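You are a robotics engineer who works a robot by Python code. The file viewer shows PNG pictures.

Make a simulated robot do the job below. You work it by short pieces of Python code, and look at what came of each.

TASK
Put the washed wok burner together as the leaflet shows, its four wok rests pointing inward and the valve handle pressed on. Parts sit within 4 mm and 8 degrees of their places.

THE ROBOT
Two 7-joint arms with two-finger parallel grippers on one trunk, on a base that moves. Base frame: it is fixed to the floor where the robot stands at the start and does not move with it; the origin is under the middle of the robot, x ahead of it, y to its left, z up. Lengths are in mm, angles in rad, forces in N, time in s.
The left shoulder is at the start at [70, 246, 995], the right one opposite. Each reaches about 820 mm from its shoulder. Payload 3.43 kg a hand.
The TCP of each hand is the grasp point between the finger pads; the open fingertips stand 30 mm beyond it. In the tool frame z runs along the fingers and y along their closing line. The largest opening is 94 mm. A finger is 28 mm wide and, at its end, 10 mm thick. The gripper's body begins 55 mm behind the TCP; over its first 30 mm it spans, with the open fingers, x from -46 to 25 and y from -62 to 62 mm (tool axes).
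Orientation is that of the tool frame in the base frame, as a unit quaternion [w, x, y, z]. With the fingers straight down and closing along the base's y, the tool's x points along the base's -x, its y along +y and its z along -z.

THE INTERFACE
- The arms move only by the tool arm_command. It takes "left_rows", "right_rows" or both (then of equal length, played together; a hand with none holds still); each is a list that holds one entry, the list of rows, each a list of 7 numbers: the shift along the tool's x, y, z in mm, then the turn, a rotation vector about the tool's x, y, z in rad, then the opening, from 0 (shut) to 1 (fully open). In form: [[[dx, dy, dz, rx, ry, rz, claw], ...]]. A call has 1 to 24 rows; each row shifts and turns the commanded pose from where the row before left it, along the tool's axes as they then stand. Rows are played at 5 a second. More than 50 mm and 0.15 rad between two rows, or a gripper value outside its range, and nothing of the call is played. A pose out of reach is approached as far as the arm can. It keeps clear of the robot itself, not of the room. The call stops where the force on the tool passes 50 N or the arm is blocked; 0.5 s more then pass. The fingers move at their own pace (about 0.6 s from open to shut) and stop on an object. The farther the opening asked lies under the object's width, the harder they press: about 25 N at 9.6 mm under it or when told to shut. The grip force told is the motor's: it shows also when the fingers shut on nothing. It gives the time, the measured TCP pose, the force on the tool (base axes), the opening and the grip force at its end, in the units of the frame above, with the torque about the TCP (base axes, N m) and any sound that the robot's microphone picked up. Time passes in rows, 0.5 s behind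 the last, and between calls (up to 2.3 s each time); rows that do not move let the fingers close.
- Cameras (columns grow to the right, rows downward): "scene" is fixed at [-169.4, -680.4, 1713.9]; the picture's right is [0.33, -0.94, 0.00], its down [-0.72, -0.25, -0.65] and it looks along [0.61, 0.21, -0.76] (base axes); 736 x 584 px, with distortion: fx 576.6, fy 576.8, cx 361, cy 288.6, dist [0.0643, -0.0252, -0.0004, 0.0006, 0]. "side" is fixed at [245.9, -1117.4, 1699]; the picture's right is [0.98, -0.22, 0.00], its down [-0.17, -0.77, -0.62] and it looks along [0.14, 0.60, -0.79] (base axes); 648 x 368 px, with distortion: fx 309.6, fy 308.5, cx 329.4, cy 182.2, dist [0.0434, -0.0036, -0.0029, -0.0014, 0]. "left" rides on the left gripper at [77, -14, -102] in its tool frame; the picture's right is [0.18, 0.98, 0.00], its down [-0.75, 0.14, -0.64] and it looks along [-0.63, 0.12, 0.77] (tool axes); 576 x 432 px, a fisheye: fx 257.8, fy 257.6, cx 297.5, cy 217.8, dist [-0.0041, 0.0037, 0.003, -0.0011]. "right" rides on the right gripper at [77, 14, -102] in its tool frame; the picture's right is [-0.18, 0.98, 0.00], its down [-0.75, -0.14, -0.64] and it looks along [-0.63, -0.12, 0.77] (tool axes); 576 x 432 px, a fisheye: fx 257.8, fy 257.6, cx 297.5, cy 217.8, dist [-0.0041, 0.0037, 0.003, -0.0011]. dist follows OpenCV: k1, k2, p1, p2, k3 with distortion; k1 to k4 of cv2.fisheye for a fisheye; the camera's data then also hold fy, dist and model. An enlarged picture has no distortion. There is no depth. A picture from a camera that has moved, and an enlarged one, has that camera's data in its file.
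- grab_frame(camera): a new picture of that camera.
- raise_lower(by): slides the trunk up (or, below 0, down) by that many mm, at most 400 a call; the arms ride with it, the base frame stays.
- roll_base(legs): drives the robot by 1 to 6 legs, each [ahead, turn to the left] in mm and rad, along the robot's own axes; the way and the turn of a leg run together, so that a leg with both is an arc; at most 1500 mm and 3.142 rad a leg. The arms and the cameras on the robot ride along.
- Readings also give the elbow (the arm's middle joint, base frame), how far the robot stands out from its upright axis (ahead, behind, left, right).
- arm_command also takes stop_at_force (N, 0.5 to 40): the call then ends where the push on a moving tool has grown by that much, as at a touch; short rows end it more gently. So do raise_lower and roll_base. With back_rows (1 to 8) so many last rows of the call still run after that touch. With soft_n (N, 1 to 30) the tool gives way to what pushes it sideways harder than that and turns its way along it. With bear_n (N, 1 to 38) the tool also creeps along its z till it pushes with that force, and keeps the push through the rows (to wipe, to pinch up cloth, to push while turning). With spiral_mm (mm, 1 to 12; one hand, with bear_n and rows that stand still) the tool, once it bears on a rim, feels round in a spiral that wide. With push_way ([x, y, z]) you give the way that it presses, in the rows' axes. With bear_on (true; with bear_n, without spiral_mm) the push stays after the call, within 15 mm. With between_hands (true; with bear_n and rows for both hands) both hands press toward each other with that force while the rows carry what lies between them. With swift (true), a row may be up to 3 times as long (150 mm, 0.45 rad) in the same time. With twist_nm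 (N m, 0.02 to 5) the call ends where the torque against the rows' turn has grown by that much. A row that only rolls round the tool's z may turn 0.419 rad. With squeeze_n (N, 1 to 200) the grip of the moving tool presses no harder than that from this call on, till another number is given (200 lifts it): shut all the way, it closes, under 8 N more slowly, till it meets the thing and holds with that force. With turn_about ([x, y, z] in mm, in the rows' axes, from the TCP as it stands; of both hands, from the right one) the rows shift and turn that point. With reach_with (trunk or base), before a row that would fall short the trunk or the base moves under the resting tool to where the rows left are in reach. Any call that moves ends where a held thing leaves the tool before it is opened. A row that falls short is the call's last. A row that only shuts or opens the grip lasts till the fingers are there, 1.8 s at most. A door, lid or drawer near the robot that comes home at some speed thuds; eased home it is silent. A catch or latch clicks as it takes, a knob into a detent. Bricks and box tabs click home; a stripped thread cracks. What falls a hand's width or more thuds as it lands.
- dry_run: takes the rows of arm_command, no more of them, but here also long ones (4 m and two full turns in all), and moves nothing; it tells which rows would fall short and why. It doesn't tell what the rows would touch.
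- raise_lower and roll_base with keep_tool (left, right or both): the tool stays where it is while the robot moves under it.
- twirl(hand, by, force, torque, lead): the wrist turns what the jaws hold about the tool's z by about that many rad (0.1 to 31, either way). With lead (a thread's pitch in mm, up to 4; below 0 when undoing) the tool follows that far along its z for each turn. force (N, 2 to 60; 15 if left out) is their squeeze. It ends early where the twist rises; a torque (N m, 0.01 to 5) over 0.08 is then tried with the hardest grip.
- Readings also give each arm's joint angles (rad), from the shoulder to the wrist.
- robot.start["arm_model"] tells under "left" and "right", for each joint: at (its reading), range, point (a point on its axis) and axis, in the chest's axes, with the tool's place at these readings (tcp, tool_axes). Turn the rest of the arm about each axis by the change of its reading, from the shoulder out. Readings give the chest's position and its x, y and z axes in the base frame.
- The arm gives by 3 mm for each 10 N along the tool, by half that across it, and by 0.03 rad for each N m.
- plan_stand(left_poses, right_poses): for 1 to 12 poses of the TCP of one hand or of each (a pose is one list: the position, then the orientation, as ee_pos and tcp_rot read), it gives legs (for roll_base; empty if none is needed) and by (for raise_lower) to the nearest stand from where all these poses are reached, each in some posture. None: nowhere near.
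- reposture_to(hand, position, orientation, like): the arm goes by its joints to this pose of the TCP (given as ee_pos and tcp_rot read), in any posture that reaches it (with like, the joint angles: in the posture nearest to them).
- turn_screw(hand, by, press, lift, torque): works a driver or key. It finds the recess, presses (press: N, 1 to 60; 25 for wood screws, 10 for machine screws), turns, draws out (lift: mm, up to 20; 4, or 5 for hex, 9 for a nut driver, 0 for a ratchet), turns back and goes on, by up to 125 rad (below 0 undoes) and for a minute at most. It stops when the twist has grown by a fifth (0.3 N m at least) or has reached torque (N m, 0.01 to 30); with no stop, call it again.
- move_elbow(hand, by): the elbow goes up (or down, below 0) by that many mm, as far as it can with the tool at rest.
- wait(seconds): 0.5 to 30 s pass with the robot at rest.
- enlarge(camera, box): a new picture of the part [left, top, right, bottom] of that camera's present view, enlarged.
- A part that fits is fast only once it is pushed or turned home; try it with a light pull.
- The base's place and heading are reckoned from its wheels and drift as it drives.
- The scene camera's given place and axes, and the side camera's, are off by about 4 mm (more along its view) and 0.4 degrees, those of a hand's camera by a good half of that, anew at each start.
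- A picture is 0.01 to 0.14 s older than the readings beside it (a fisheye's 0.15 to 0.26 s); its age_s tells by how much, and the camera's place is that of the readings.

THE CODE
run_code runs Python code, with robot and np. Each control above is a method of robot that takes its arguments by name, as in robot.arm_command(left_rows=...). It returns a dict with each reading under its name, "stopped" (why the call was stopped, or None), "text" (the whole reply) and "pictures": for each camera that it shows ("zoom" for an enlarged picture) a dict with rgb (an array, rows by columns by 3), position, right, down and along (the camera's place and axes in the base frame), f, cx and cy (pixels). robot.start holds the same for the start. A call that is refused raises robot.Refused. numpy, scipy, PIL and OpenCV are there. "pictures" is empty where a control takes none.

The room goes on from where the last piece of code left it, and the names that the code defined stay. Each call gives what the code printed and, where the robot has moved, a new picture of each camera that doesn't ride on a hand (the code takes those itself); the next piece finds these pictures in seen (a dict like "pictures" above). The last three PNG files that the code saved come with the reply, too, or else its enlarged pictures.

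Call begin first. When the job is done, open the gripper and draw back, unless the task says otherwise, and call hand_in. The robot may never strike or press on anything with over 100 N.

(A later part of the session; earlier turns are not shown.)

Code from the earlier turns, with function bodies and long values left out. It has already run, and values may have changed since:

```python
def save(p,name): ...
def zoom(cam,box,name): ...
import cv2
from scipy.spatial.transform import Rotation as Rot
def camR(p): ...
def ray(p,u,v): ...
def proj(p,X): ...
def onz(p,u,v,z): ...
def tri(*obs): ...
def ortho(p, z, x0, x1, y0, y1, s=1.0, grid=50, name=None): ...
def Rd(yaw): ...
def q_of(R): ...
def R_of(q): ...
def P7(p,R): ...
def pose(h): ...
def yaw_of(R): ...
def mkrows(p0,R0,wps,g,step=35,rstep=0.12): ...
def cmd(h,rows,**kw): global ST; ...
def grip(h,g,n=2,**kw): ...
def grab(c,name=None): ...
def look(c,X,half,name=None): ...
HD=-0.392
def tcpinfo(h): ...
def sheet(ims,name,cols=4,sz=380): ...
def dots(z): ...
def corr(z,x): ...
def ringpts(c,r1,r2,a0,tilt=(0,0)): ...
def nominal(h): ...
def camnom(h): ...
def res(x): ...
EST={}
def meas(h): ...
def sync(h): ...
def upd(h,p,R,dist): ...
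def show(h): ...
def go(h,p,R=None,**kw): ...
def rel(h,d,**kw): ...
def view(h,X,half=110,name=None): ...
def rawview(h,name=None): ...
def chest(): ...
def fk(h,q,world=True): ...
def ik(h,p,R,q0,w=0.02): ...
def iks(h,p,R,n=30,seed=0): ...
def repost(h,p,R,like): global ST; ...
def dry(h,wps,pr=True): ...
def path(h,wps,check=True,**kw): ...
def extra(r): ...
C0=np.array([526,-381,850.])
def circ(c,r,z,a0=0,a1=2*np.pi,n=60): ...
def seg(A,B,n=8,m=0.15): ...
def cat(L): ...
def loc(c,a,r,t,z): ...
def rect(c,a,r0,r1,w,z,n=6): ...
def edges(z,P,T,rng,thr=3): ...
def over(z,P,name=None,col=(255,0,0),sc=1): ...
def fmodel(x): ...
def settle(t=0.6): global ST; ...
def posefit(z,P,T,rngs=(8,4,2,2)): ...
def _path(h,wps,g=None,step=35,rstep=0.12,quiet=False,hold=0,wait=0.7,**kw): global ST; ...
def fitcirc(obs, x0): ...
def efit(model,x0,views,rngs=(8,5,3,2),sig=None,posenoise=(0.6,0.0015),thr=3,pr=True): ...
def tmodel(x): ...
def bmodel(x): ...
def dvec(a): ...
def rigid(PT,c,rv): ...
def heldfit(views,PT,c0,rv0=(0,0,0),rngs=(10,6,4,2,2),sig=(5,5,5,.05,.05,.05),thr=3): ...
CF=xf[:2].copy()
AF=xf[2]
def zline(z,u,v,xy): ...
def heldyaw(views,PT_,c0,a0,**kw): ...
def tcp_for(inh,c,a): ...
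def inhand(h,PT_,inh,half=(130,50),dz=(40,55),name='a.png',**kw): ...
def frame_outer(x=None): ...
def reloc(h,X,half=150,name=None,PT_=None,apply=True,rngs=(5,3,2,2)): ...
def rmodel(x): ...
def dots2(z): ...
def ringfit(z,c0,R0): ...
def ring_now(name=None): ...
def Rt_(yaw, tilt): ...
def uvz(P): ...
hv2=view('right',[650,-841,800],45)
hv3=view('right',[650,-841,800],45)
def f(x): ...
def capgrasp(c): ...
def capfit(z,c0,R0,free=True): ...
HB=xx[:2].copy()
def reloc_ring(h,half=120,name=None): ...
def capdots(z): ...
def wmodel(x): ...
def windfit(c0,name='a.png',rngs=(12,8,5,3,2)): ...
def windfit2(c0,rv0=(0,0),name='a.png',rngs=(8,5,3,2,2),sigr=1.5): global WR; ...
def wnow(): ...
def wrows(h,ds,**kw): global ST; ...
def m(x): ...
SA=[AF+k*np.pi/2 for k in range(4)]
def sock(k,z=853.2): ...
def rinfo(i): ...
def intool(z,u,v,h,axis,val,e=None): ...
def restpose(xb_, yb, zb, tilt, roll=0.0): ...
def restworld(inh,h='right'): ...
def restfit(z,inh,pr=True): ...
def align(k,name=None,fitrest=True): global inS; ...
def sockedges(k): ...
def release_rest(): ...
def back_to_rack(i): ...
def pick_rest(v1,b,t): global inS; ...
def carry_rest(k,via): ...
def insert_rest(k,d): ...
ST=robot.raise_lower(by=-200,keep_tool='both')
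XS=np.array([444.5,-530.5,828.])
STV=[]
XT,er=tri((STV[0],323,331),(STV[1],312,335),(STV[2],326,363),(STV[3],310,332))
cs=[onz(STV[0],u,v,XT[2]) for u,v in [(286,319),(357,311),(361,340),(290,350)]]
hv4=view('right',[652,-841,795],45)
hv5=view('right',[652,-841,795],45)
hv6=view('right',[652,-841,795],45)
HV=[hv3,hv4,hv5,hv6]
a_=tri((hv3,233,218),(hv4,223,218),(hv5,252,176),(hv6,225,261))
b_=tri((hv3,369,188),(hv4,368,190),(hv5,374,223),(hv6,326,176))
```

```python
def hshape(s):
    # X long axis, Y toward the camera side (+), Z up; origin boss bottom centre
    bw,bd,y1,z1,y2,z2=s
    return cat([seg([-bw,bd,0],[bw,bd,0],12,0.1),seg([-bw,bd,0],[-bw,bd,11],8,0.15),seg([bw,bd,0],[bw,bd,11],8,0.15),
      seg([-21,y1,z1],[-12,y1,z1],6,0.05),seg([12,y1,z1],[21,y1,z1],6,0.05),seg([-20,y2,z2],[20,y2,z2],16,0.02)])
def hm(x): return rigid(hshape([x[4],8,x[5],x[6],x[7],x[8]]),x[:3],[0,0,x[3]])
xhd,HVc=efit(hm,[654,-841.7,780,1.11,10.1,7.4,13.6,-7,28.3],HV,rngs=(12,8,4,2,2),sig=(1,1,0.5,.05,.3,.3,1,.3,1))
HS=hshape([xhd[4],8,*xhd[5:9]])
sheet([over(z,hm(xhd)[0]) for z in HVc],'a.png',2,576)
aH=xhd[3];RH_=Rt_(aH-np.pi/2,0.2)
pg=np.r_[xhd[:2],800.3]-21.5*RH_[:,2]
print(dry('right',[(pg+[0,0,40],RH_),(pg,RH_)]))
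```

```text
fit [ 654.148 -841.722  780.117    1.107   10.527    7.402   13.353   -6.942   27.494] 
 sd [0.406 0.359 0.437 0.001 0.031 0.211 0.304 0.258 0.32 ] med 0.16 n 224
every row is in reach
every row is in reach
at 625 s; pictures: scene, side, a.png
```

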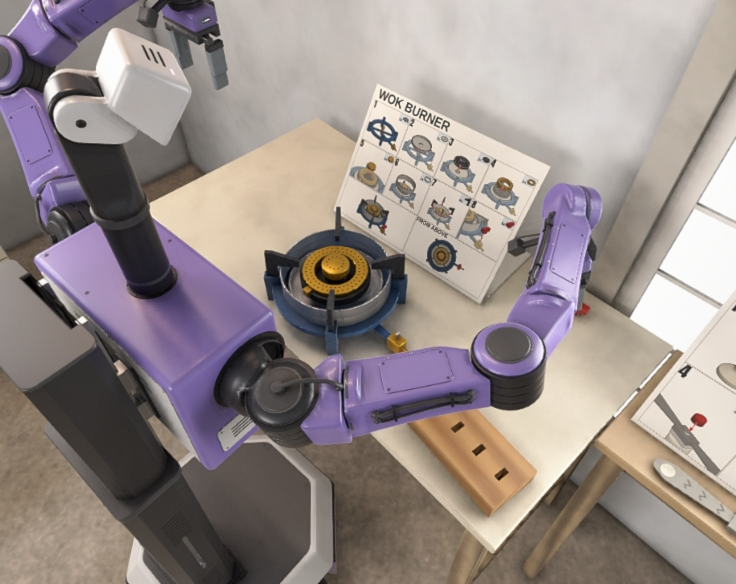

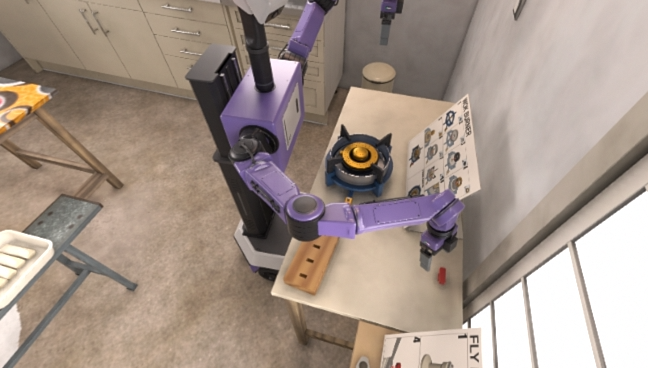

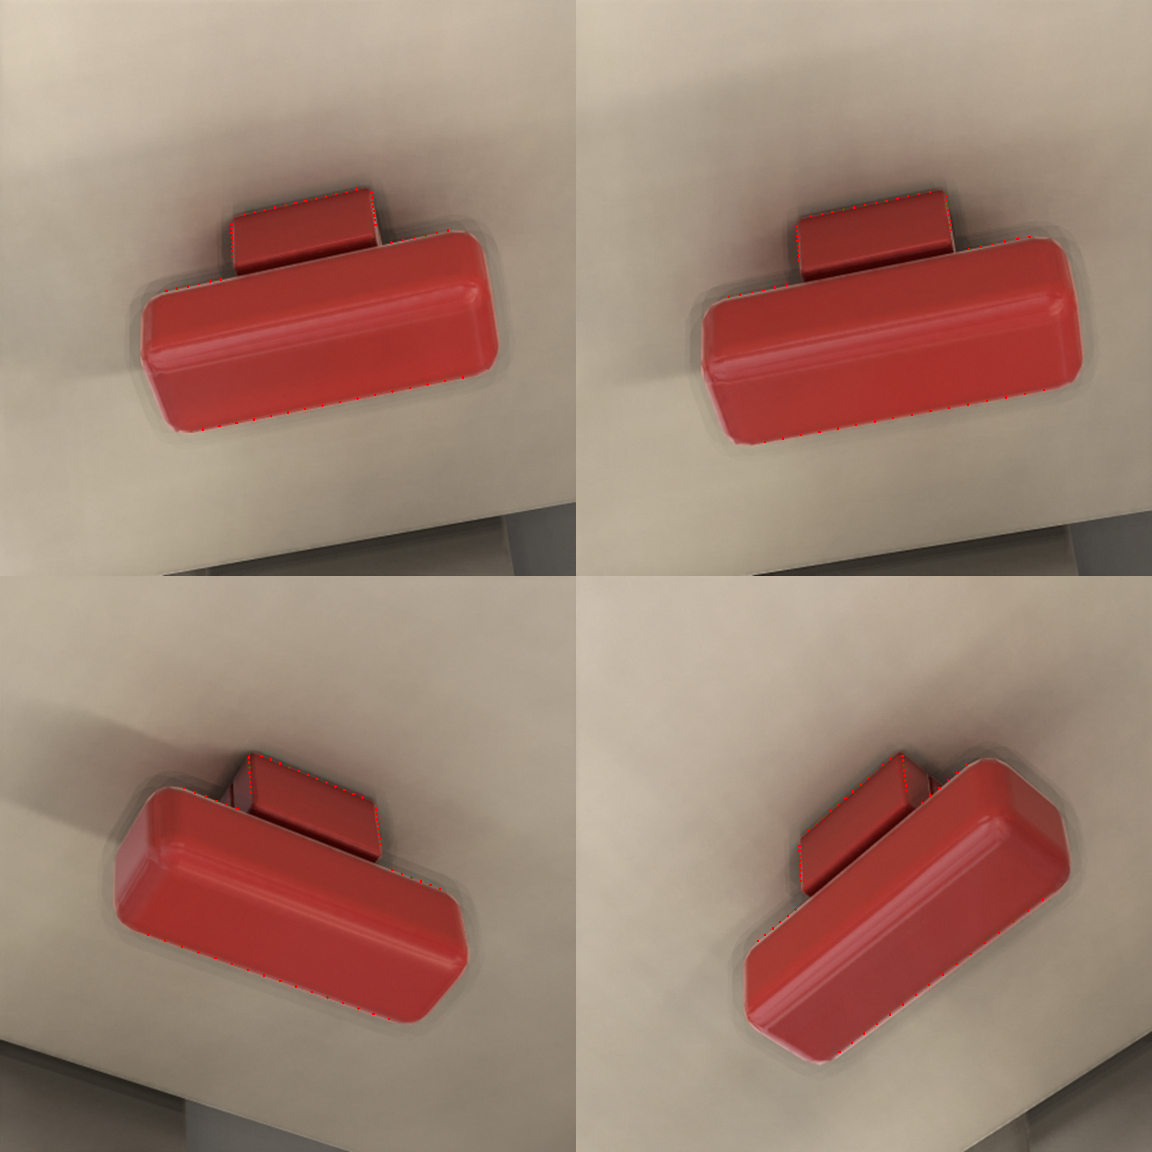

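```python
go('right',pg+[0,0,55],RH_,g=0.72)
r=go('right',pg+[0,0,15],RH_,step=8,stop_at_force=3);assert not r['stopped']
def hfit(c0,R0,sig=(2,2,1,.03,.03,.04),half=55,name=None):
    z=view('right',c0+[0,0,14],half)
    x=heldfit([z],(HS[0]@R0.T,HS[1]@R0.T),c0,rngs=(16,10,5,2,2),sig=sig)
    R=Rot.from_rotvec(x[3:]).as_matrix()@R0
    if name: over(z,HS[0]@R.T+x[:3],name)
    return x[:3],R,z
R0=Rot.from_rotvec([0,0,aH]).as_matrix()
c,R,z=hfit(xhd[:3],R0,sig=(2,2,.5,.002,.002,.02))
pg=np.r_[c[:2],800.3]-21.5*RH_[:,2]
r=go('right',pg,RH_,step=4,stop_at_force=3);assert not r['stopped']
c,R,z=hfit(c,R,sig=(2,2,.5,.002,.002,.02),name='b.png')
grip('right',0.0,n=4);settle();show('right')
rel('right',[-3,2,25],step=5)
c,R,z=hfit(c+[-3,2,25],R,name='a.png')
e=EST['right'];inH=(e['R'].T@(c-e['p']),e['R'].T@R);print(inH[0],R[:2,2]*1000)
```

```text
right p [ 649.68 -839.69  875.84] raw [649.9, -838.9, 875.3] yaw -0.463 z [177. -89.] F [0.2, 0.5, -1.1] T [-0.03, -0.01, 0.0] w 67.6 gf 0.0 stop None
right p [ 650.79 -839.74  836.3 ] raw [651.4, -838.2, 836.8] yaw -0.463 z [177. -89.] F [0.1, -0.4, -0.1] T [0.0, 0.0, 0.0] w 67.6 gf 0.1 stop None
fit [ 654.51  -841.309  780.359    0.       0.001   -0.001] 
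 sd [0.085 0.067 0.139 0.002 0.002 0.002] med 0.06 n 56
right p [ 650.95 -839.14  821.28] raw [651.3, -839.3, 821.8] yaw -0.463 z [177. -89.] F [-0.1, -0.8, 0.4] T [0.02, -0.03, 0.01] w 67.6 gf 0.1 stop None
fit [ 654.648 -841.732  779.913    0.       0.001    0.001] 
 sd [0.084 0.069 0.122 0.002 0.002 0.002] med 0.24 n 56
right p [ 650.95 -839.14  821.28] raw [650.6, -839.7, 821.6] yaw -0.463 z [177. -89.] F [0.7, -0.4, 0.5] T [-0.01, 0.0, 0.02] w 48.9 gf 25.2 stop None
right p [ 650.95 -839.14  821.28] raw [650.1, -839.7, 821.4] yaw -0.463 z [177. -89.] F [0.1, -0.1, 0.6] T [0.0, 0.01, 0.0] w 48.9 gf 25.3 stop None
right p [ 647.5  -837.05  845.9 ] raw [647.2, -837.0, 845.9] yaw -0.463 z [177. -90.] F [0.1, -0.1, -1.0] T [0.0, -0.03, 0.01] w 48.9 gf 25.2 stop None
fit [ 648.075 -837.225  809.965    0.02     0.002    0.007] 
 sd [0.118 0.156 0.225 0.007 0.008 0.009] med 0.26 n 49
[ 6.57  0.15 35.34] [  3.15 -20.25]
at 637 s; pictures: scene, side, b.png, a.png
```

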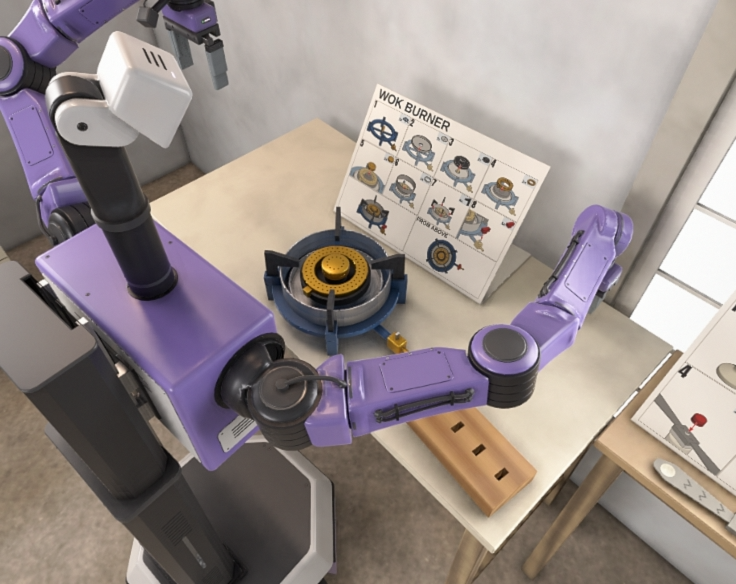

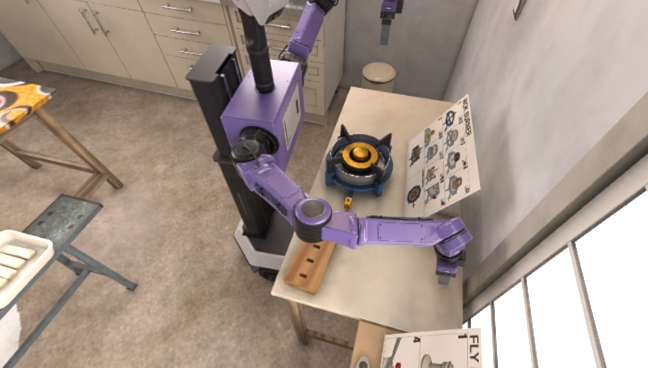

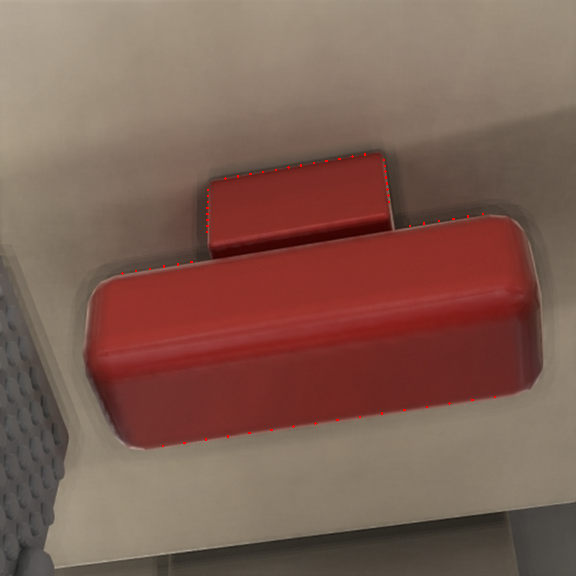

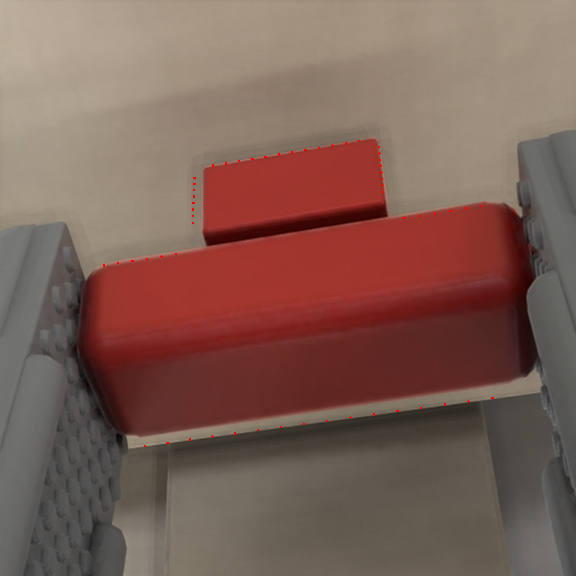

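```python
def red(z):
    z=dict(z);im=z['rgb'].astype(np.float32);m=np.clip(((im[...,0]-im[...,1])/(im[...,0]+10)-0.25)/0.3,0,1)*200
    z['sm']=cv2.GaussianBlur(np.dstack([m,m,m]),(0,0),0.8);return z
def hm(x): return rigid(hshape([x[4],8,x[5],x[6],x[7],x[8]]),x[:3],[0,0,x[3]])
xhd,HVc=efit(hm,xhd,[red(z) for z in HV],rngs=(4,2,2),sig=(1,1,0.5,.05,.3,.3,1,.3,1),thr=20)
HS=hshape([xhd[4],8,*xhd[5:9]])
def hfit(c0,R0,sig=(2,2,1,.03,.03,.04),half=55,name=None):
    z=red(view('right',c0+[0,0,14],half))
    x=heldfit([z],(HS[0]@R0.T,HS[1]@R0.T),c0,rngs=(20,10,5,2,2),sig=sig,thr=20)
    R=Rot.from_rotvec(x[3:]).as_matrix()@R0
    if name: over(z,HS[0]@R.T+x[:3],name)
    return x[:3],R,z
e=EST['right'];R0=Rot.from_rotvec([0,0,aH]).as_matrix()
c,R,z=hfit(e['p']+e['R']@np.array([4.0,0,41.3]),R0,sig=(1.5,1.5,.5,.01,.01,.02),name='a.png')
inH=(e['R'].T@(c-e['p']),e['R'].T@R);print(inH[0],R[:2,2]*1000)
aS=AF+3*np.pi/4   # handle's long axis across the pipe
p,Rh=tcp_for(inH,[XT[0],XT[1],850],aS);print(p,yaw_of(Rh))
path('right',[([600,-810,900],None),([480,-690,930],Rt_(0.3,0.2)),(p*[1,1,0]+[-8,-15,930],Rh)],step=30)
r=go('right',p,Rh,step=8,stop_at_force=3);print(ST['right_joint angles'])
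e=EST['right'];c,R,z=hfit(e['p']+e['R']@inH[0],e['R']@inH[1],sig=(1.5,1.5,.3,.01,.01,.02))
inH=(e['R'].T@(c-e['p']),e['R'].T@R);print(inH[0],R[:2,2]*1000)
z=view('right',XT,55)
STEM=cat([rect(XT,aS,-3.4,3.4,1.55,836.4),rect(XT,aS,-4,4,2.5,818.4)])
over(z,np.r_[STEM[0],HS[0]@R.T+c],'b.png',sc=1.4)
```

```text
fit [ 654.24  -841.79   780.062    1.108   10.363    7.232   13.708   -6.851   27.646] 
 sd [0.406 0.359 0.437 0.001 0.031 0.202 0.292 0.259 0.321] med 0.13 n 224
fit [ 651.467 -839.108  804.729   -0.004   -0.001   -0.001] 
 sd [0.084 0.088 0.138 0.005 0.004 0.005] med 0.22 n 56
[ 3.81 -0.01 41.24] [-0.75  3.68]
[ 441.68 -533.88  891.19] 1.0948401336564428
right p [ 434.51 -549.18  929.63] raw [435.1, -548.4, 929.6] yaw 1.095 z [ 91. 177.] F [-0.2, 0.0, -0.6] T [-0.05, 0.02, 0.03] w 48.9 gf 25.1 stop None
  [resync right [-1.41  1.85  2.5 ] [ 3.09 -4.07  0.55] ]
right p [ 440.27 -532.03  893.69] raw [440.5, -531.9, 893.7] yaw 1.094 z [ 93. 178.] F [-0.1, 0.2, -0.3] T [0.0, 0.0, -0.05] w 48.9 gf 25.6 stop None
[1.787, 1.304, 1.536, 2.365, -0.778, -1.766, 0.124]
fit [ 442.183 -528.348  852.99     0.001    0.003    0.003] 
 sd [0.085 0.077 0.129 0.004 0.005 0.005] med 0.04 n 56
[ 4.1   0.04 40.7 ] [-1.57 -3.13]
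at 644 s; pictures: scene, side, a.png, b.png
```

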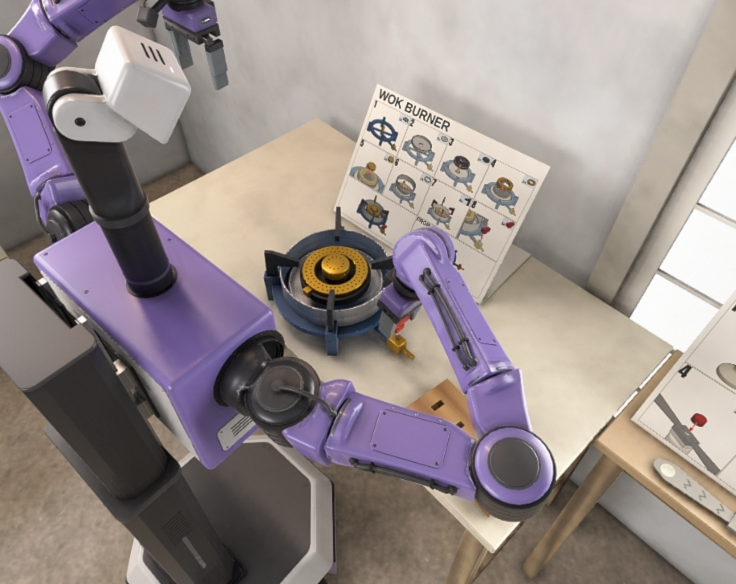

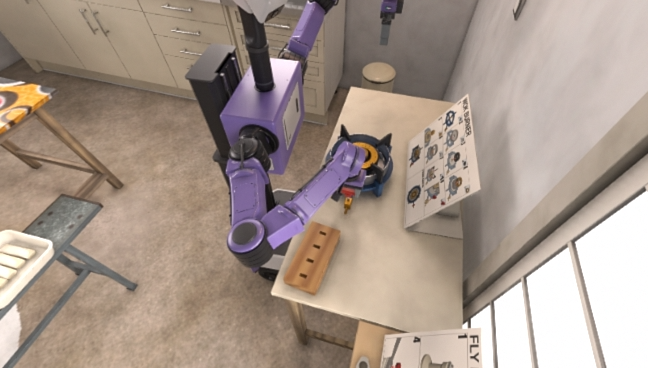

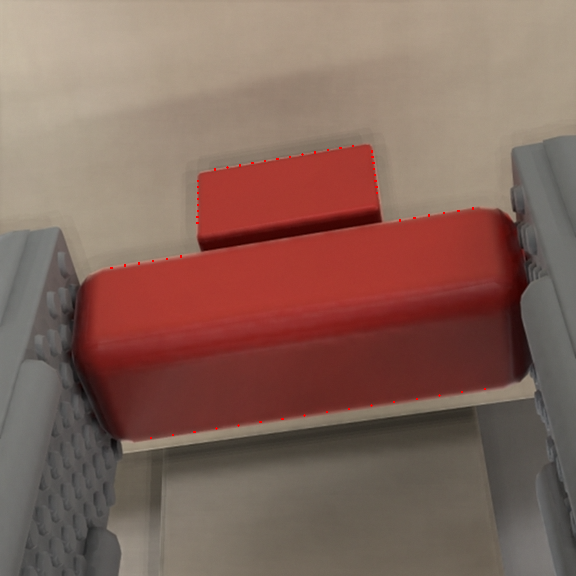

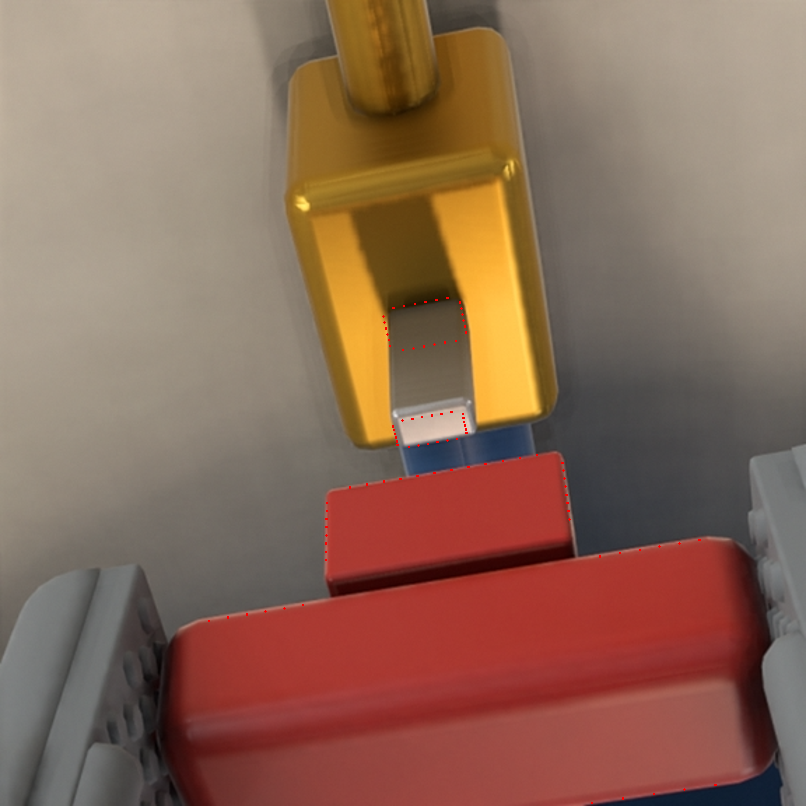

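```python
er_=dvec(aS+np.pi/2)  # outward along the pipe
def vpt(t,r,z): return np.r_[XT[:2],0]+t*dvec(aS)+r*er_+[0,0,z]
TOP=rect(XT,aS,-3.35,3.35,1.5,836.4)
def valve(s):
    return cat([seg(vpt(-s[0],-12,817.2),vpt(-s[0],12,817.2),12,0.05),seg(vpt(s[1],-12,817.2),vpt(s[1],12,817.2),12,0.05),seg(vpt(-8,s[2],818.4),vpt(8,s[2],818.4),12,0.05),
       seg(vpt(-3.6,s[3],818.4),vpt(3.6,s[3],818.4),6,0.1),seg(vpt(-s[4],2.0,820),vpt(-s[4],2.0,826),6,0.05),seg(vpt(s[5],2.0,820),vpt(s[5],2.0,826),6,0.05)])
def m(x):
    A=valve(x[2:]);return np.r_[A[0],TOP[0]]+np.r_[x[:2],0],np.r_[A[1],TOP[1]]
x,_=efit(m,[0,0,11.5,11.5,13.5,2.5,4,4],[z],rngs=(8,5,3,2),sig=(2,2,2,2,2,1,1,1),posenoise=(0.01,0.00002))
VAL=valve(x[2:]);over(z,m(x)[0],'a.png',sc=1.4)
inH=(np.array([3.95,0.02,40.95]),inH[1])
def halign(name=None):
    e=EST['right'];c=e['p']+e['R']@inH[0];R=e['R']@inH[1]
    z=view('right',XT-[0,0,8],55)
    x,_=efit(lambda x:(VAL[0]+np.r_[x,0],VAL[1]),[0.,0.],[z],rngs=(8,5,3,2),sig=(2,2),posenoise=(0.01,0.00002),pr=False)
    d=XT[:2]+x-c[:2];print('  stem seen',x,'boss z %.1f'%c[2],'move',d,'along bar %.2f outward %.2f'%(d@dvec(aS)[:2],d@er_[:2]),'yaw err %.3f'%(np.arctan2(R[1,0],R[0,0])-aS),'tilt',R[:2,2]*1000)
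    if name: over(z,np.r_[VAL[0]+np.r_[x,0],HS[0]@R.T+c],name,sc=1.4)
    return d,c
d,c=halign()
wrows('right',[np.r_[d/4,(842-c[2])/4]]*4)
d,c=halign()
wrows('right',[np.r_[d/2,(839-c[2])/2]]*2)
d,c=halign('b.png')
```

```text
fit [-0.648 -0.051 11.701 11.772 13.4    1.887  4.025  4.136] 
 sd [0.035 0.043 0.043 0.045 0.06  0.065 0.054 0.062] med 0.23 n 78
  stem seen [-0.62 -0.04] boss z 852.8 move [ 0.72 -1.83] along bar -1.48 outward 1.29 yaw err 0.002 tilt [-1.57 -3.13]
right p [ 440.68 -534.88  881.37] raw [440.8, -534.7, 880.7] yaw 1.095 z [ 93. 178.] F [-0.4, -0.1, 0.0] T [-0.01, -0.01, -0.02] w 48.9 gf 25.1 stop None
  stem seen [-1.37 -0.63] boss z 840.5 move [-0.43  0.41] along bar 0.57 outward -0.17 yaw err 0.002 tilt [-1.5 -3.5]
right p [ 440.28 -535.59  880.34] raw [441.4, -535.1, 880.6] yaw 1.094 z [ 93. 180.] F [-0.1, 0.6, 0.4] T [0.03, 0.01, -0.03] w 48.9 gf 25.7 stop None
  stem seen [-1.54 -0.53] boss z 839.4 move [-0.18  1.17] along bar 0.70 outward -0.95 yaw err 0.002 tilt [-0.94 -4.99]
at 648 s; pictures: scene, side, a.png, b.png
```

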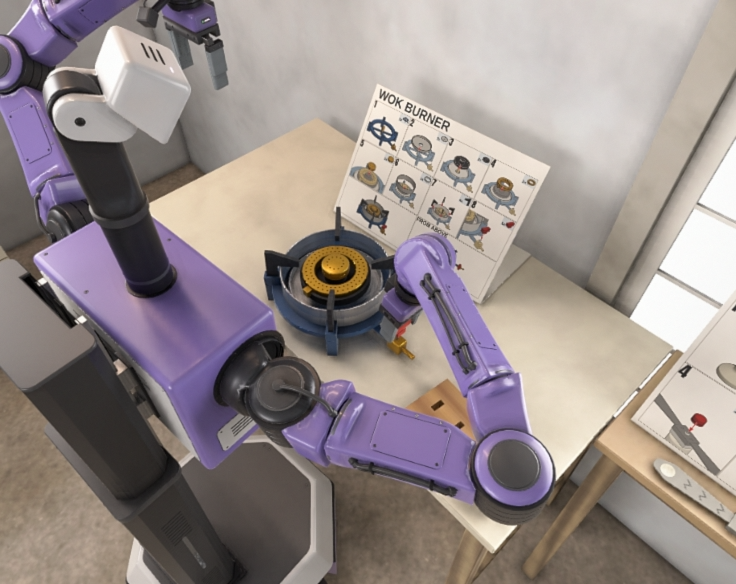

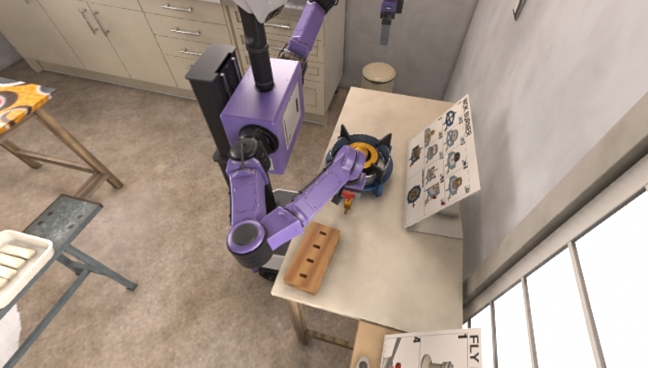

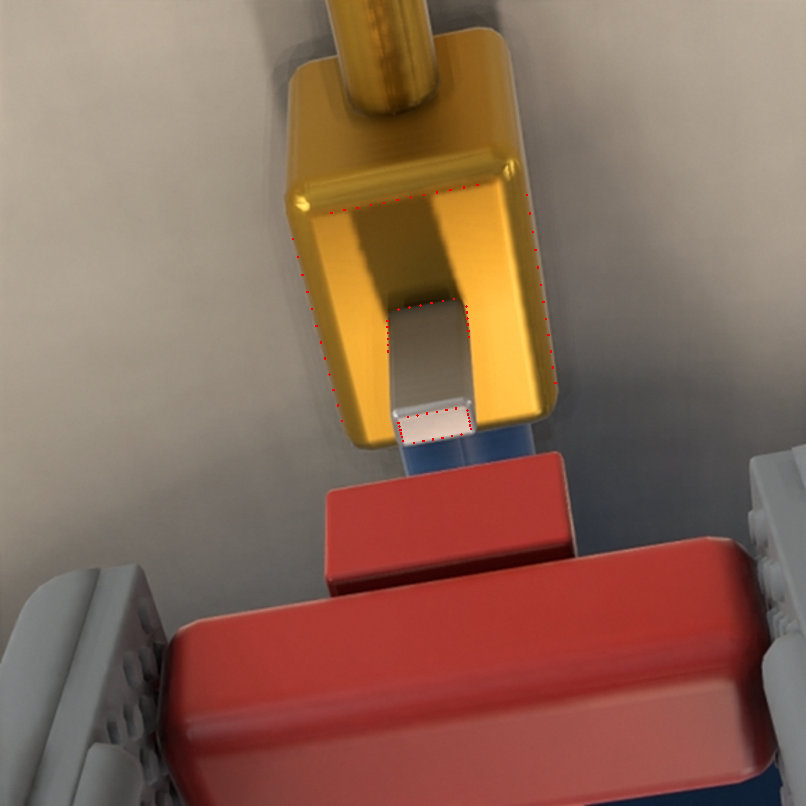

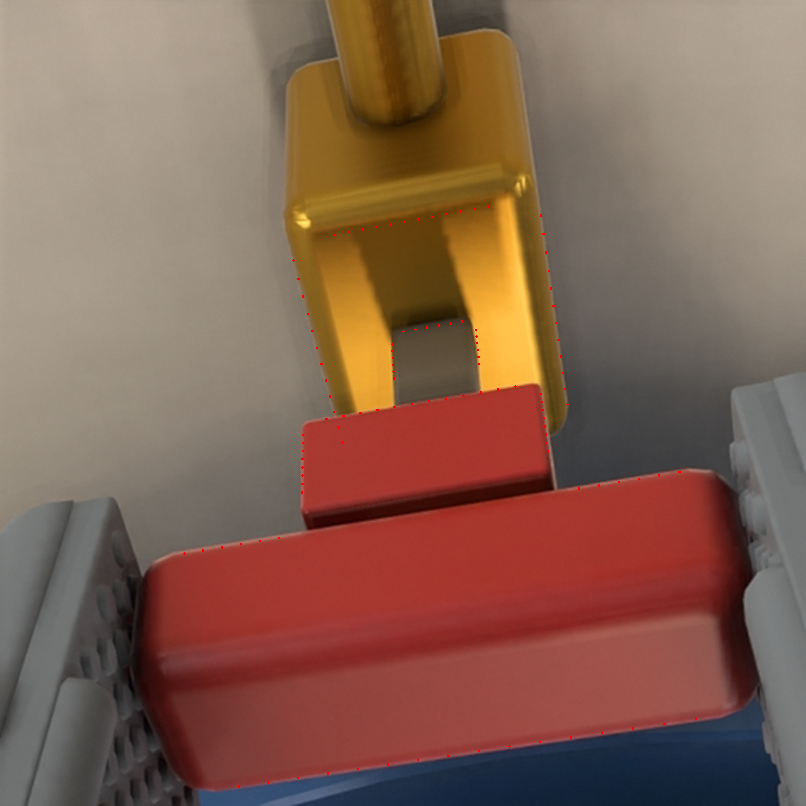

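```python
wrows('right',[np.r_[d*0.8,-0.5]])
d,c=halign()
if np.linalg.norm(d)>0.5:
    wrows('right',[np.r_[d*0.7,-0.3]]);d,c=halign()
r=wrows('right',[[0,0,-0.8]]*20,stop_at_force=4)
d,c=halign('b.png')
```

```text
right p [ 441.27 -534.29  879.99] raw [442.0, -534.0, 879.9] yaw 1.093 z [ 93. 179.] F [-0.4, -0.2, 0.1] T [0.0, 0.0, 0.04] w 48.9 gf 25.0 stop None
  stem seen [-0.72 -0.83] boss z 839.1 move [-0.34 -0.41] along bar 0.11 outward 0.53 yaw err 0.001 tilt [-0.78 -4.54]
right p [ 440.32 -535.55  879.22] raw [440.9, -535.3, 878.9] yaw 1.095 z [ 92. 178.] F [0.5, -0.9, -0.9] T [-0.01, 0.02, -0.01] w 48.9 gf 25.3 stop None
  stem seen [ 0.23 -0.2 ] boss z 838.3 move [1.58 1.53] along bar -0.70 outward -2.09 yaw err 0.002 tilt [-0.27 -3.19]
  >> stopped in row 10 (right hand): the force on the tool changed by as much as was asked; the commanded pose now lies on the row's line, as far along as the tool got
right p [ 441.11 -533.87  874.85] raw [441.9, -533.8, 875.2] yaw 1.096 z [ 94. 180.] F [1.8, 0.2, 0.9] T [0.03, -0.07, -0.04] w 48.9 gf 25.2 stop STOP
  stem seen [ 0.06 -0.34] boss z 834.0 move [ 0.51 -0.38] along bar -0.63 outward 0.10 yaw err 0.004 tilt [-3.06 -5.36]
at 653 s; pictures: scene, side, b.png
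```

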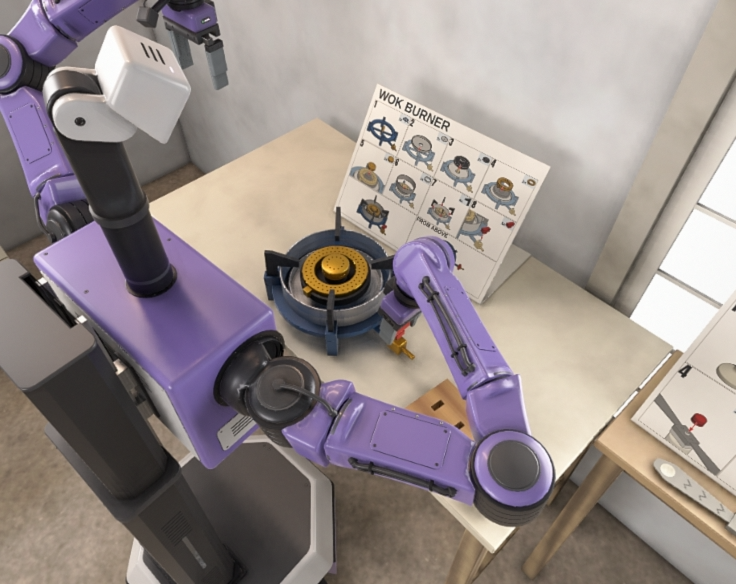

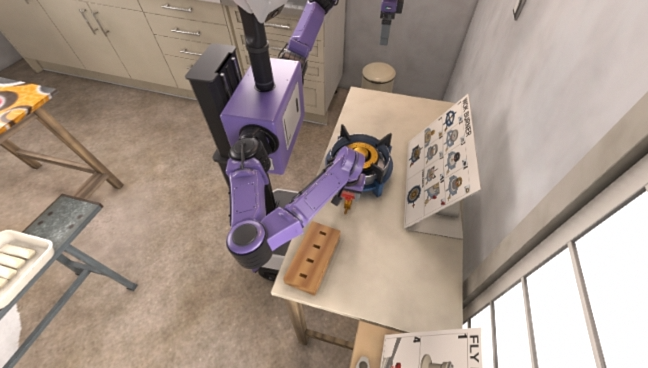

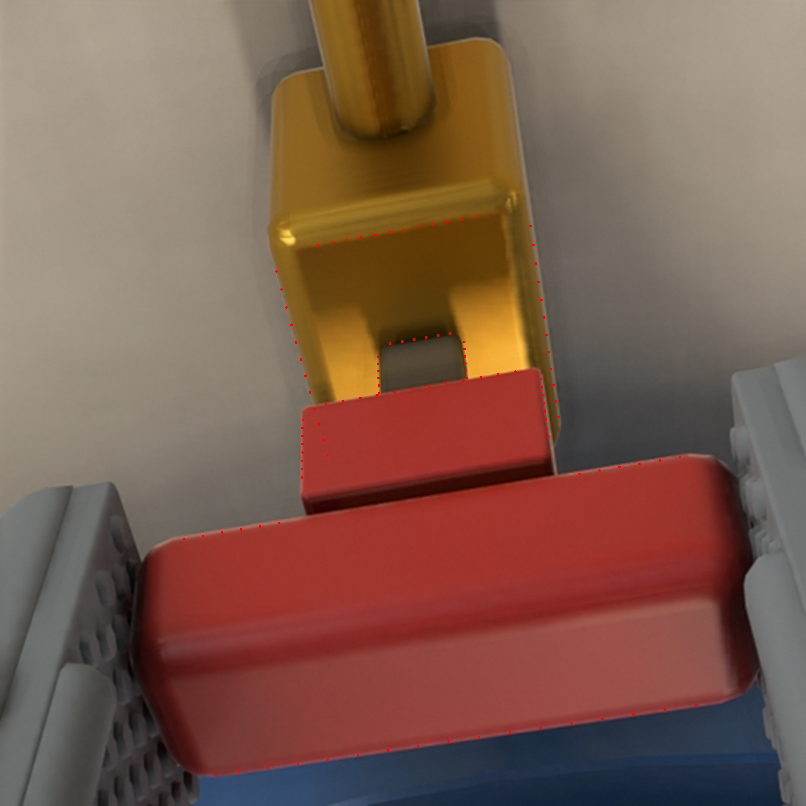

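```python
wrows('right',[[0.6,0.1,0]])
r=wrows('right',[[0,0,-0.8]]*24,stop_at_force=14)
d,c=halign('b.png')
```

```text
right p [ 441.83 -534.91  874.26] raw [442.5, -534.3, 875.4] yaw 1.094 z [ 92. 181.] F [0.0, 1.3, 1.6] T [0.08, -0.01, 0.03] w 48.9 gf 24.8 stop None
  >> heard: snap | stopped in row 21 (right hand): the force on the tool changed by as much as was asked; the commanded pose now lies on the row's line, as far along as the tool got
right p [ 442.52 -533.69  863.97] raw [442.9, -533.6, 863.4] yaw 1.092 z [ 94. 177.] F [5.2, 3.0, 2.3] T [0.08, -0.23, -0.03] w 48.9 gf 25.1 stop STOP
  stem seen [-0.05 -0.96] boss z 823.1 move [-0.97 -1.06] along bar 0.38 outward 1.39 yaw err -0.001 tilt [-1.76 -2.62]
at 660 s; pictures: scene, side, b.png
```

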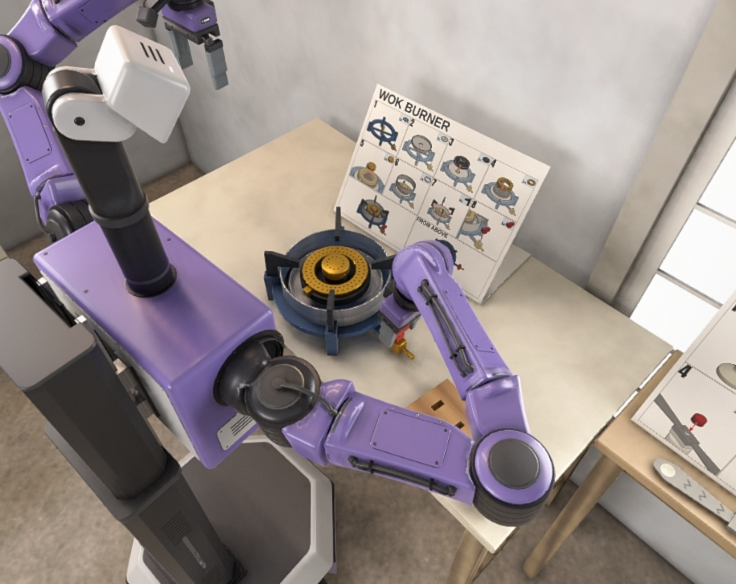

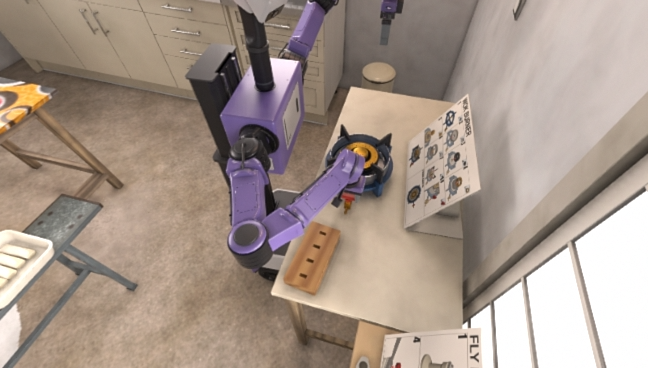

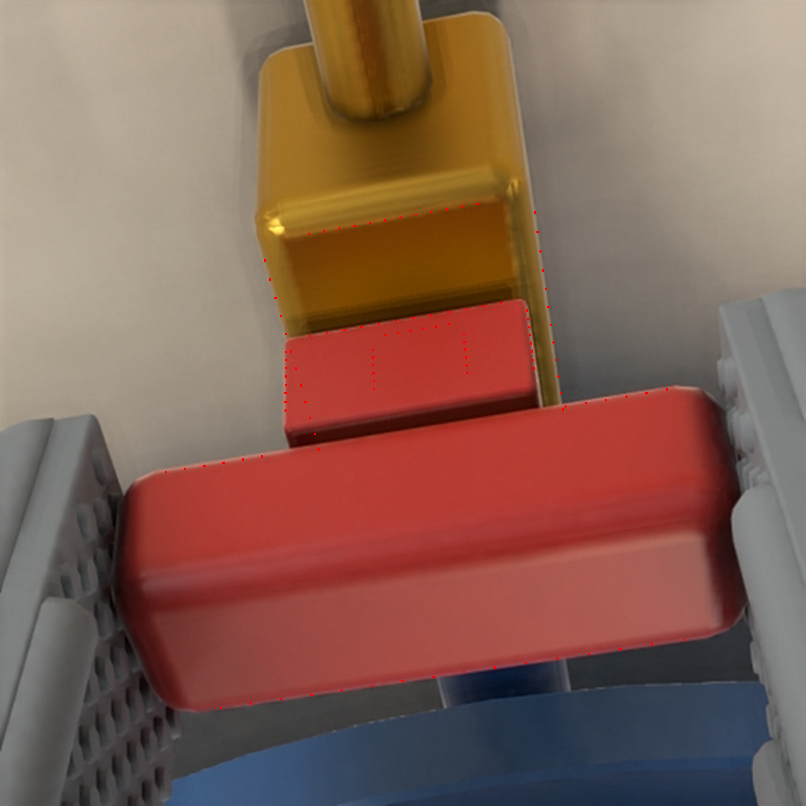

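```python
wrows('right',[[0.6,0.4,0]]*2)
z0=EST['right']['p'][2]
r=wrows('right',[[0,0,-0.6]]*14,stop_at_force=16)
d,c=halign()
r=wrows('right',[[0,0,0.5]]*3)
d,c=halign('b.png')
```

```text
right p [ 442.64 -533.67  863.99] raw [443.0, -533.6, 863.4] yaw 1.093 z [ 92. 177.] F [-0.7, 3.1, 0.2] T [0.07, -0.27, 0.02] w 48.9 gf 24.7 stop None
  >> stopped in row 12 (right hand): the force on the tool changed by as much as was asked; the commanded pose now lies on the row's line, as far along as the tool got
right p [ 442.62 -533.66  863.96] raw [443.0, -533.6, 863.4] yaw 1.093 z [ 93. 177.] F [-0.3, 2.3, 0.8] T [0.06, 0.03, 0.01] w 48.9 gf 25.4 stop STOP
  stem seen [ 0.03 -0.93] boss z 823.0 move [-0.97 -1.06] along bar 0.38 outward 1.38 yaw err 0.000 tilt [-1.51 -2.51]
right p [ 442.52 -533.64  864.  ] raw [442.9, -533.6, 863.4] yaw 1.092 z [ 95. 175.] F [2.1, 1.6, -0.1] T [0.03, -0.08, 0.0] w 48.9 gf 25.2 stop None
  stem seen [-0.   -0.94] boss z 823.1 move [-0.97 -1.02] along bar 0.40 outward 1.35 yaw err -0.001 tilt [-2.9  -0.87]
at 667 s; pictures: scene, side, b.png
```

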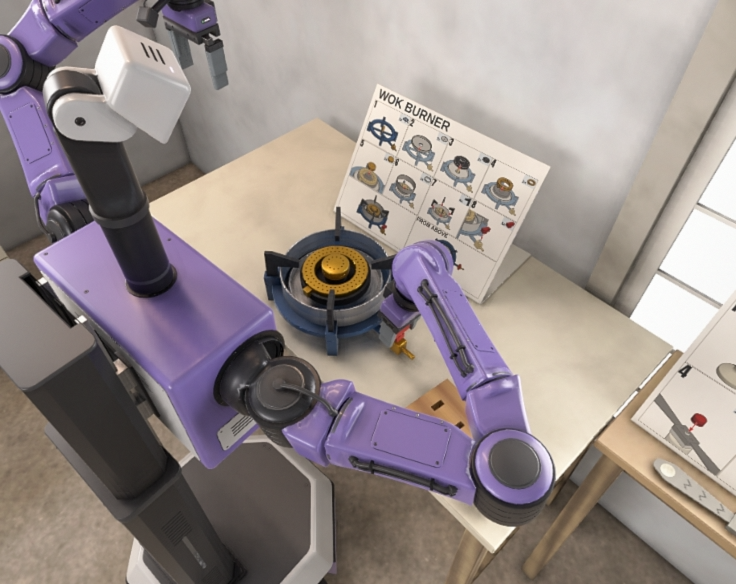

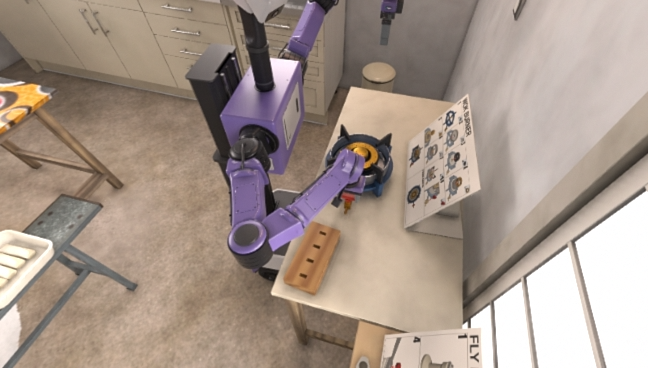

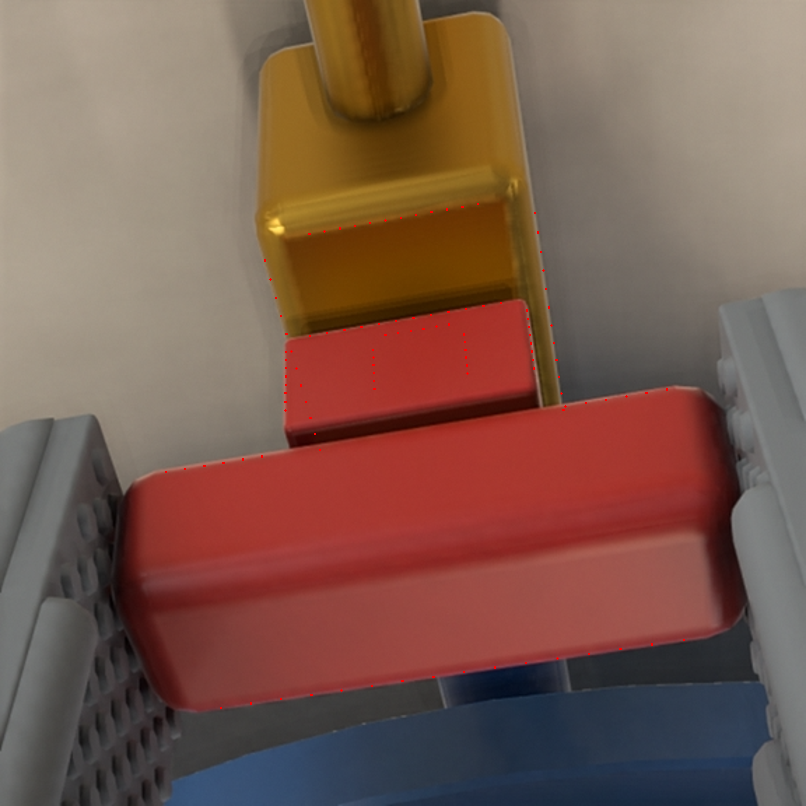

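```python
r=wrows('right',[[0,0,0.4]]*8,stop_at_force=3);print(r['right_contact_force'])
d,c=halign()
grip('right',0.72,n=3);settle();sync('right')
rel('right',[-4,-8,45],step=8)
z=view('right',XT,60,'c.png')
path('right',[(EST['right']['p']+[-5,-10,90],None),([540,-390,1040],HD)],g=1.0)
zc=reloc('right',C0,half=150,apply=True)
save(zc,'a.png')
```

```text
>> stopped in row 4 (right hand): the force on the tool changed by as much as was asked; the commanded pose now lies on the row's line, as far along as the tool got
right p [ 442.39 -533.56  863.43] raw [442.9, -533.6, 863.4] yaw 1.093 z [ 92. 175.] F [-1.2, -0.7, -0.4] T [0.03, 0.03, -0.02] w 48.9 gf 24.8 stop STOP
[-0.1, 0.7, 1.3]
  stem seen [-0.48 -1.18] boss z 822.5 move [-1.18 -1.32] along bar 0.44 outward 1.72 yaw err 0.000 tilt [ 0.37 -0.65]
right p [ 442.39 -533.56  863.43] raw [443.0, -533.6, 863.3] yaw 1.093 z [ 92. 175.] F [-0.1, 0.5, -0.1] T [0.0, -0.02, -0.05] w 67.6 gf 0.0 stop None
right p [ 437.57 -541.32  908.19] raw [437.3, -540.7, 907.8] yaw 1.093 z [ 92. 175.] F [-0.7, -0.6, 0.5] T [-0.03, -0.01, -0.04] w 67.6 gf 0.1 stop None
  [resync right [ 1.88 -2.71 -1.09] [ 0.54  2.03 -1.25] ]
right p [ 541.88 -392.71 1038.91] raw [542.1, -392.8, 1038.3] yaw -0.391 z [-2.  0.] F [-0.1, 0.2, 0.3] T [0.02, 0.0, 0.03] w 93.8 gf 0.0 stop None
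  reloc d [-0.34  0.67  1.47] [ 0.2  -0.34 -1.27]
at 677 s; pictures: scene, side, c.png, a.png
```

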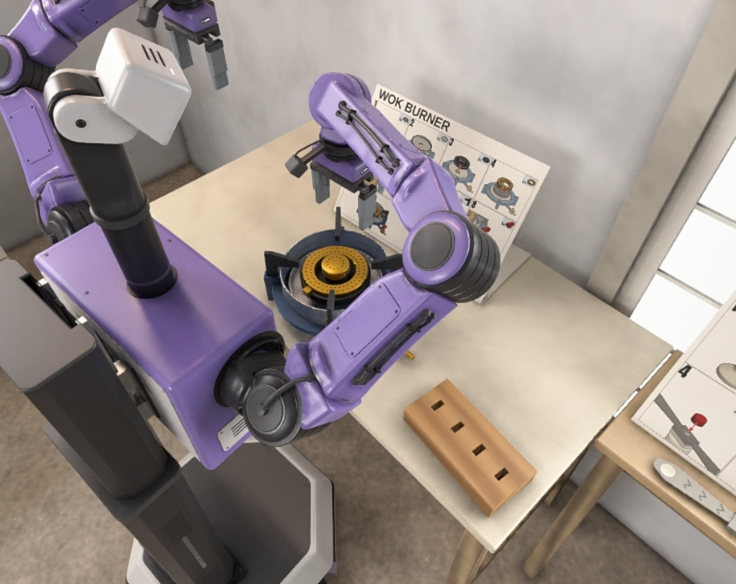

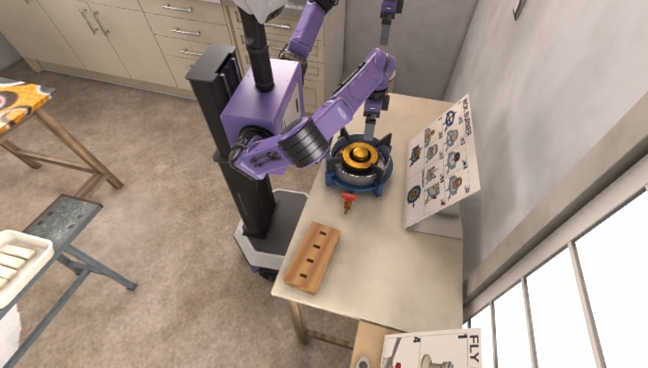

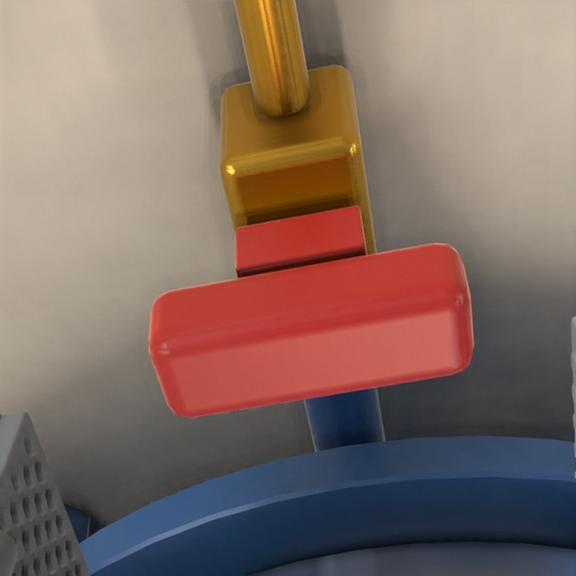

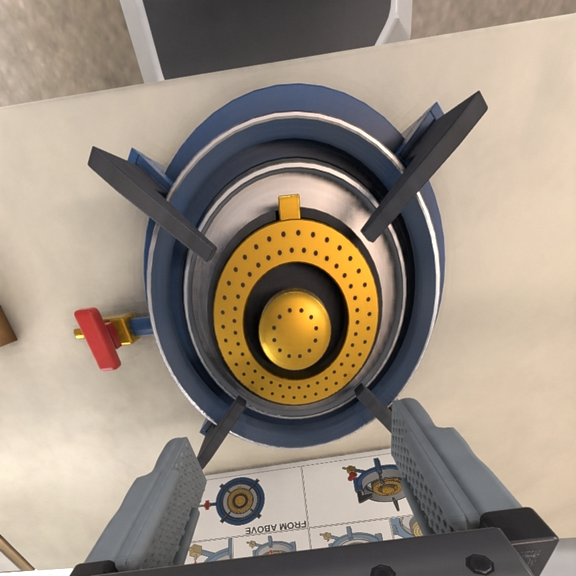

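```python
fa=zc
reloc_ring('right',half=90)
z=view('right',[HB[0],HB[1],891],30);z['capc']=np.r_[HB,891];capfit(z,np.r_[HB,868],np.eye(3))
go('right',[515,-400,1080],0.55)
fb=view('right',np.r_[CF,890],125)
P=np.array([loc(CF,a,r,0,zz) for a in SA for r,zz in ((137.1,915.4),(74.2,899.2))])
sheet([over(fa,P,sc=1.4),over(fb,P,sc=1.4)],'a.png',2,806)
path('right',[([450,-620,1080],0.0),([420,-700,1080],HD)],g=1.0)
zoom('scene',[250,195,430,370],'b.png');zoom('scene',[380,320,425,365],'c.png')
```

```text
reloc ring d [-0.75 -0.13  0.27] [ 0.21 -3.06 -0.32] 72
cap [ 524.82 -376.7   869.13] tilt [-2.11 -1.46] 12 cost 0.2
right p [ 515.1  -399.1  1079.73] raw [515.0, -398.5, 1079.3] yaw 0.550 z [-1.  1.] F [0.9, 0.0, 0.0] T [0.01, 0.01, 0.03] w 93.8 gf 0.1 stop None
right p [ 420.16 -699.96 1079.53] raw [419.9, -699.5, 1078.8] yaw -0.390 z [-1. -1.] F [1.0, 0.4, -0.3] T [0.01, 0.0, -0.01] w 93.8 gf 0.2 stop None
at 683 s; pictures: scene, side, a.png, b.png, c.png
```

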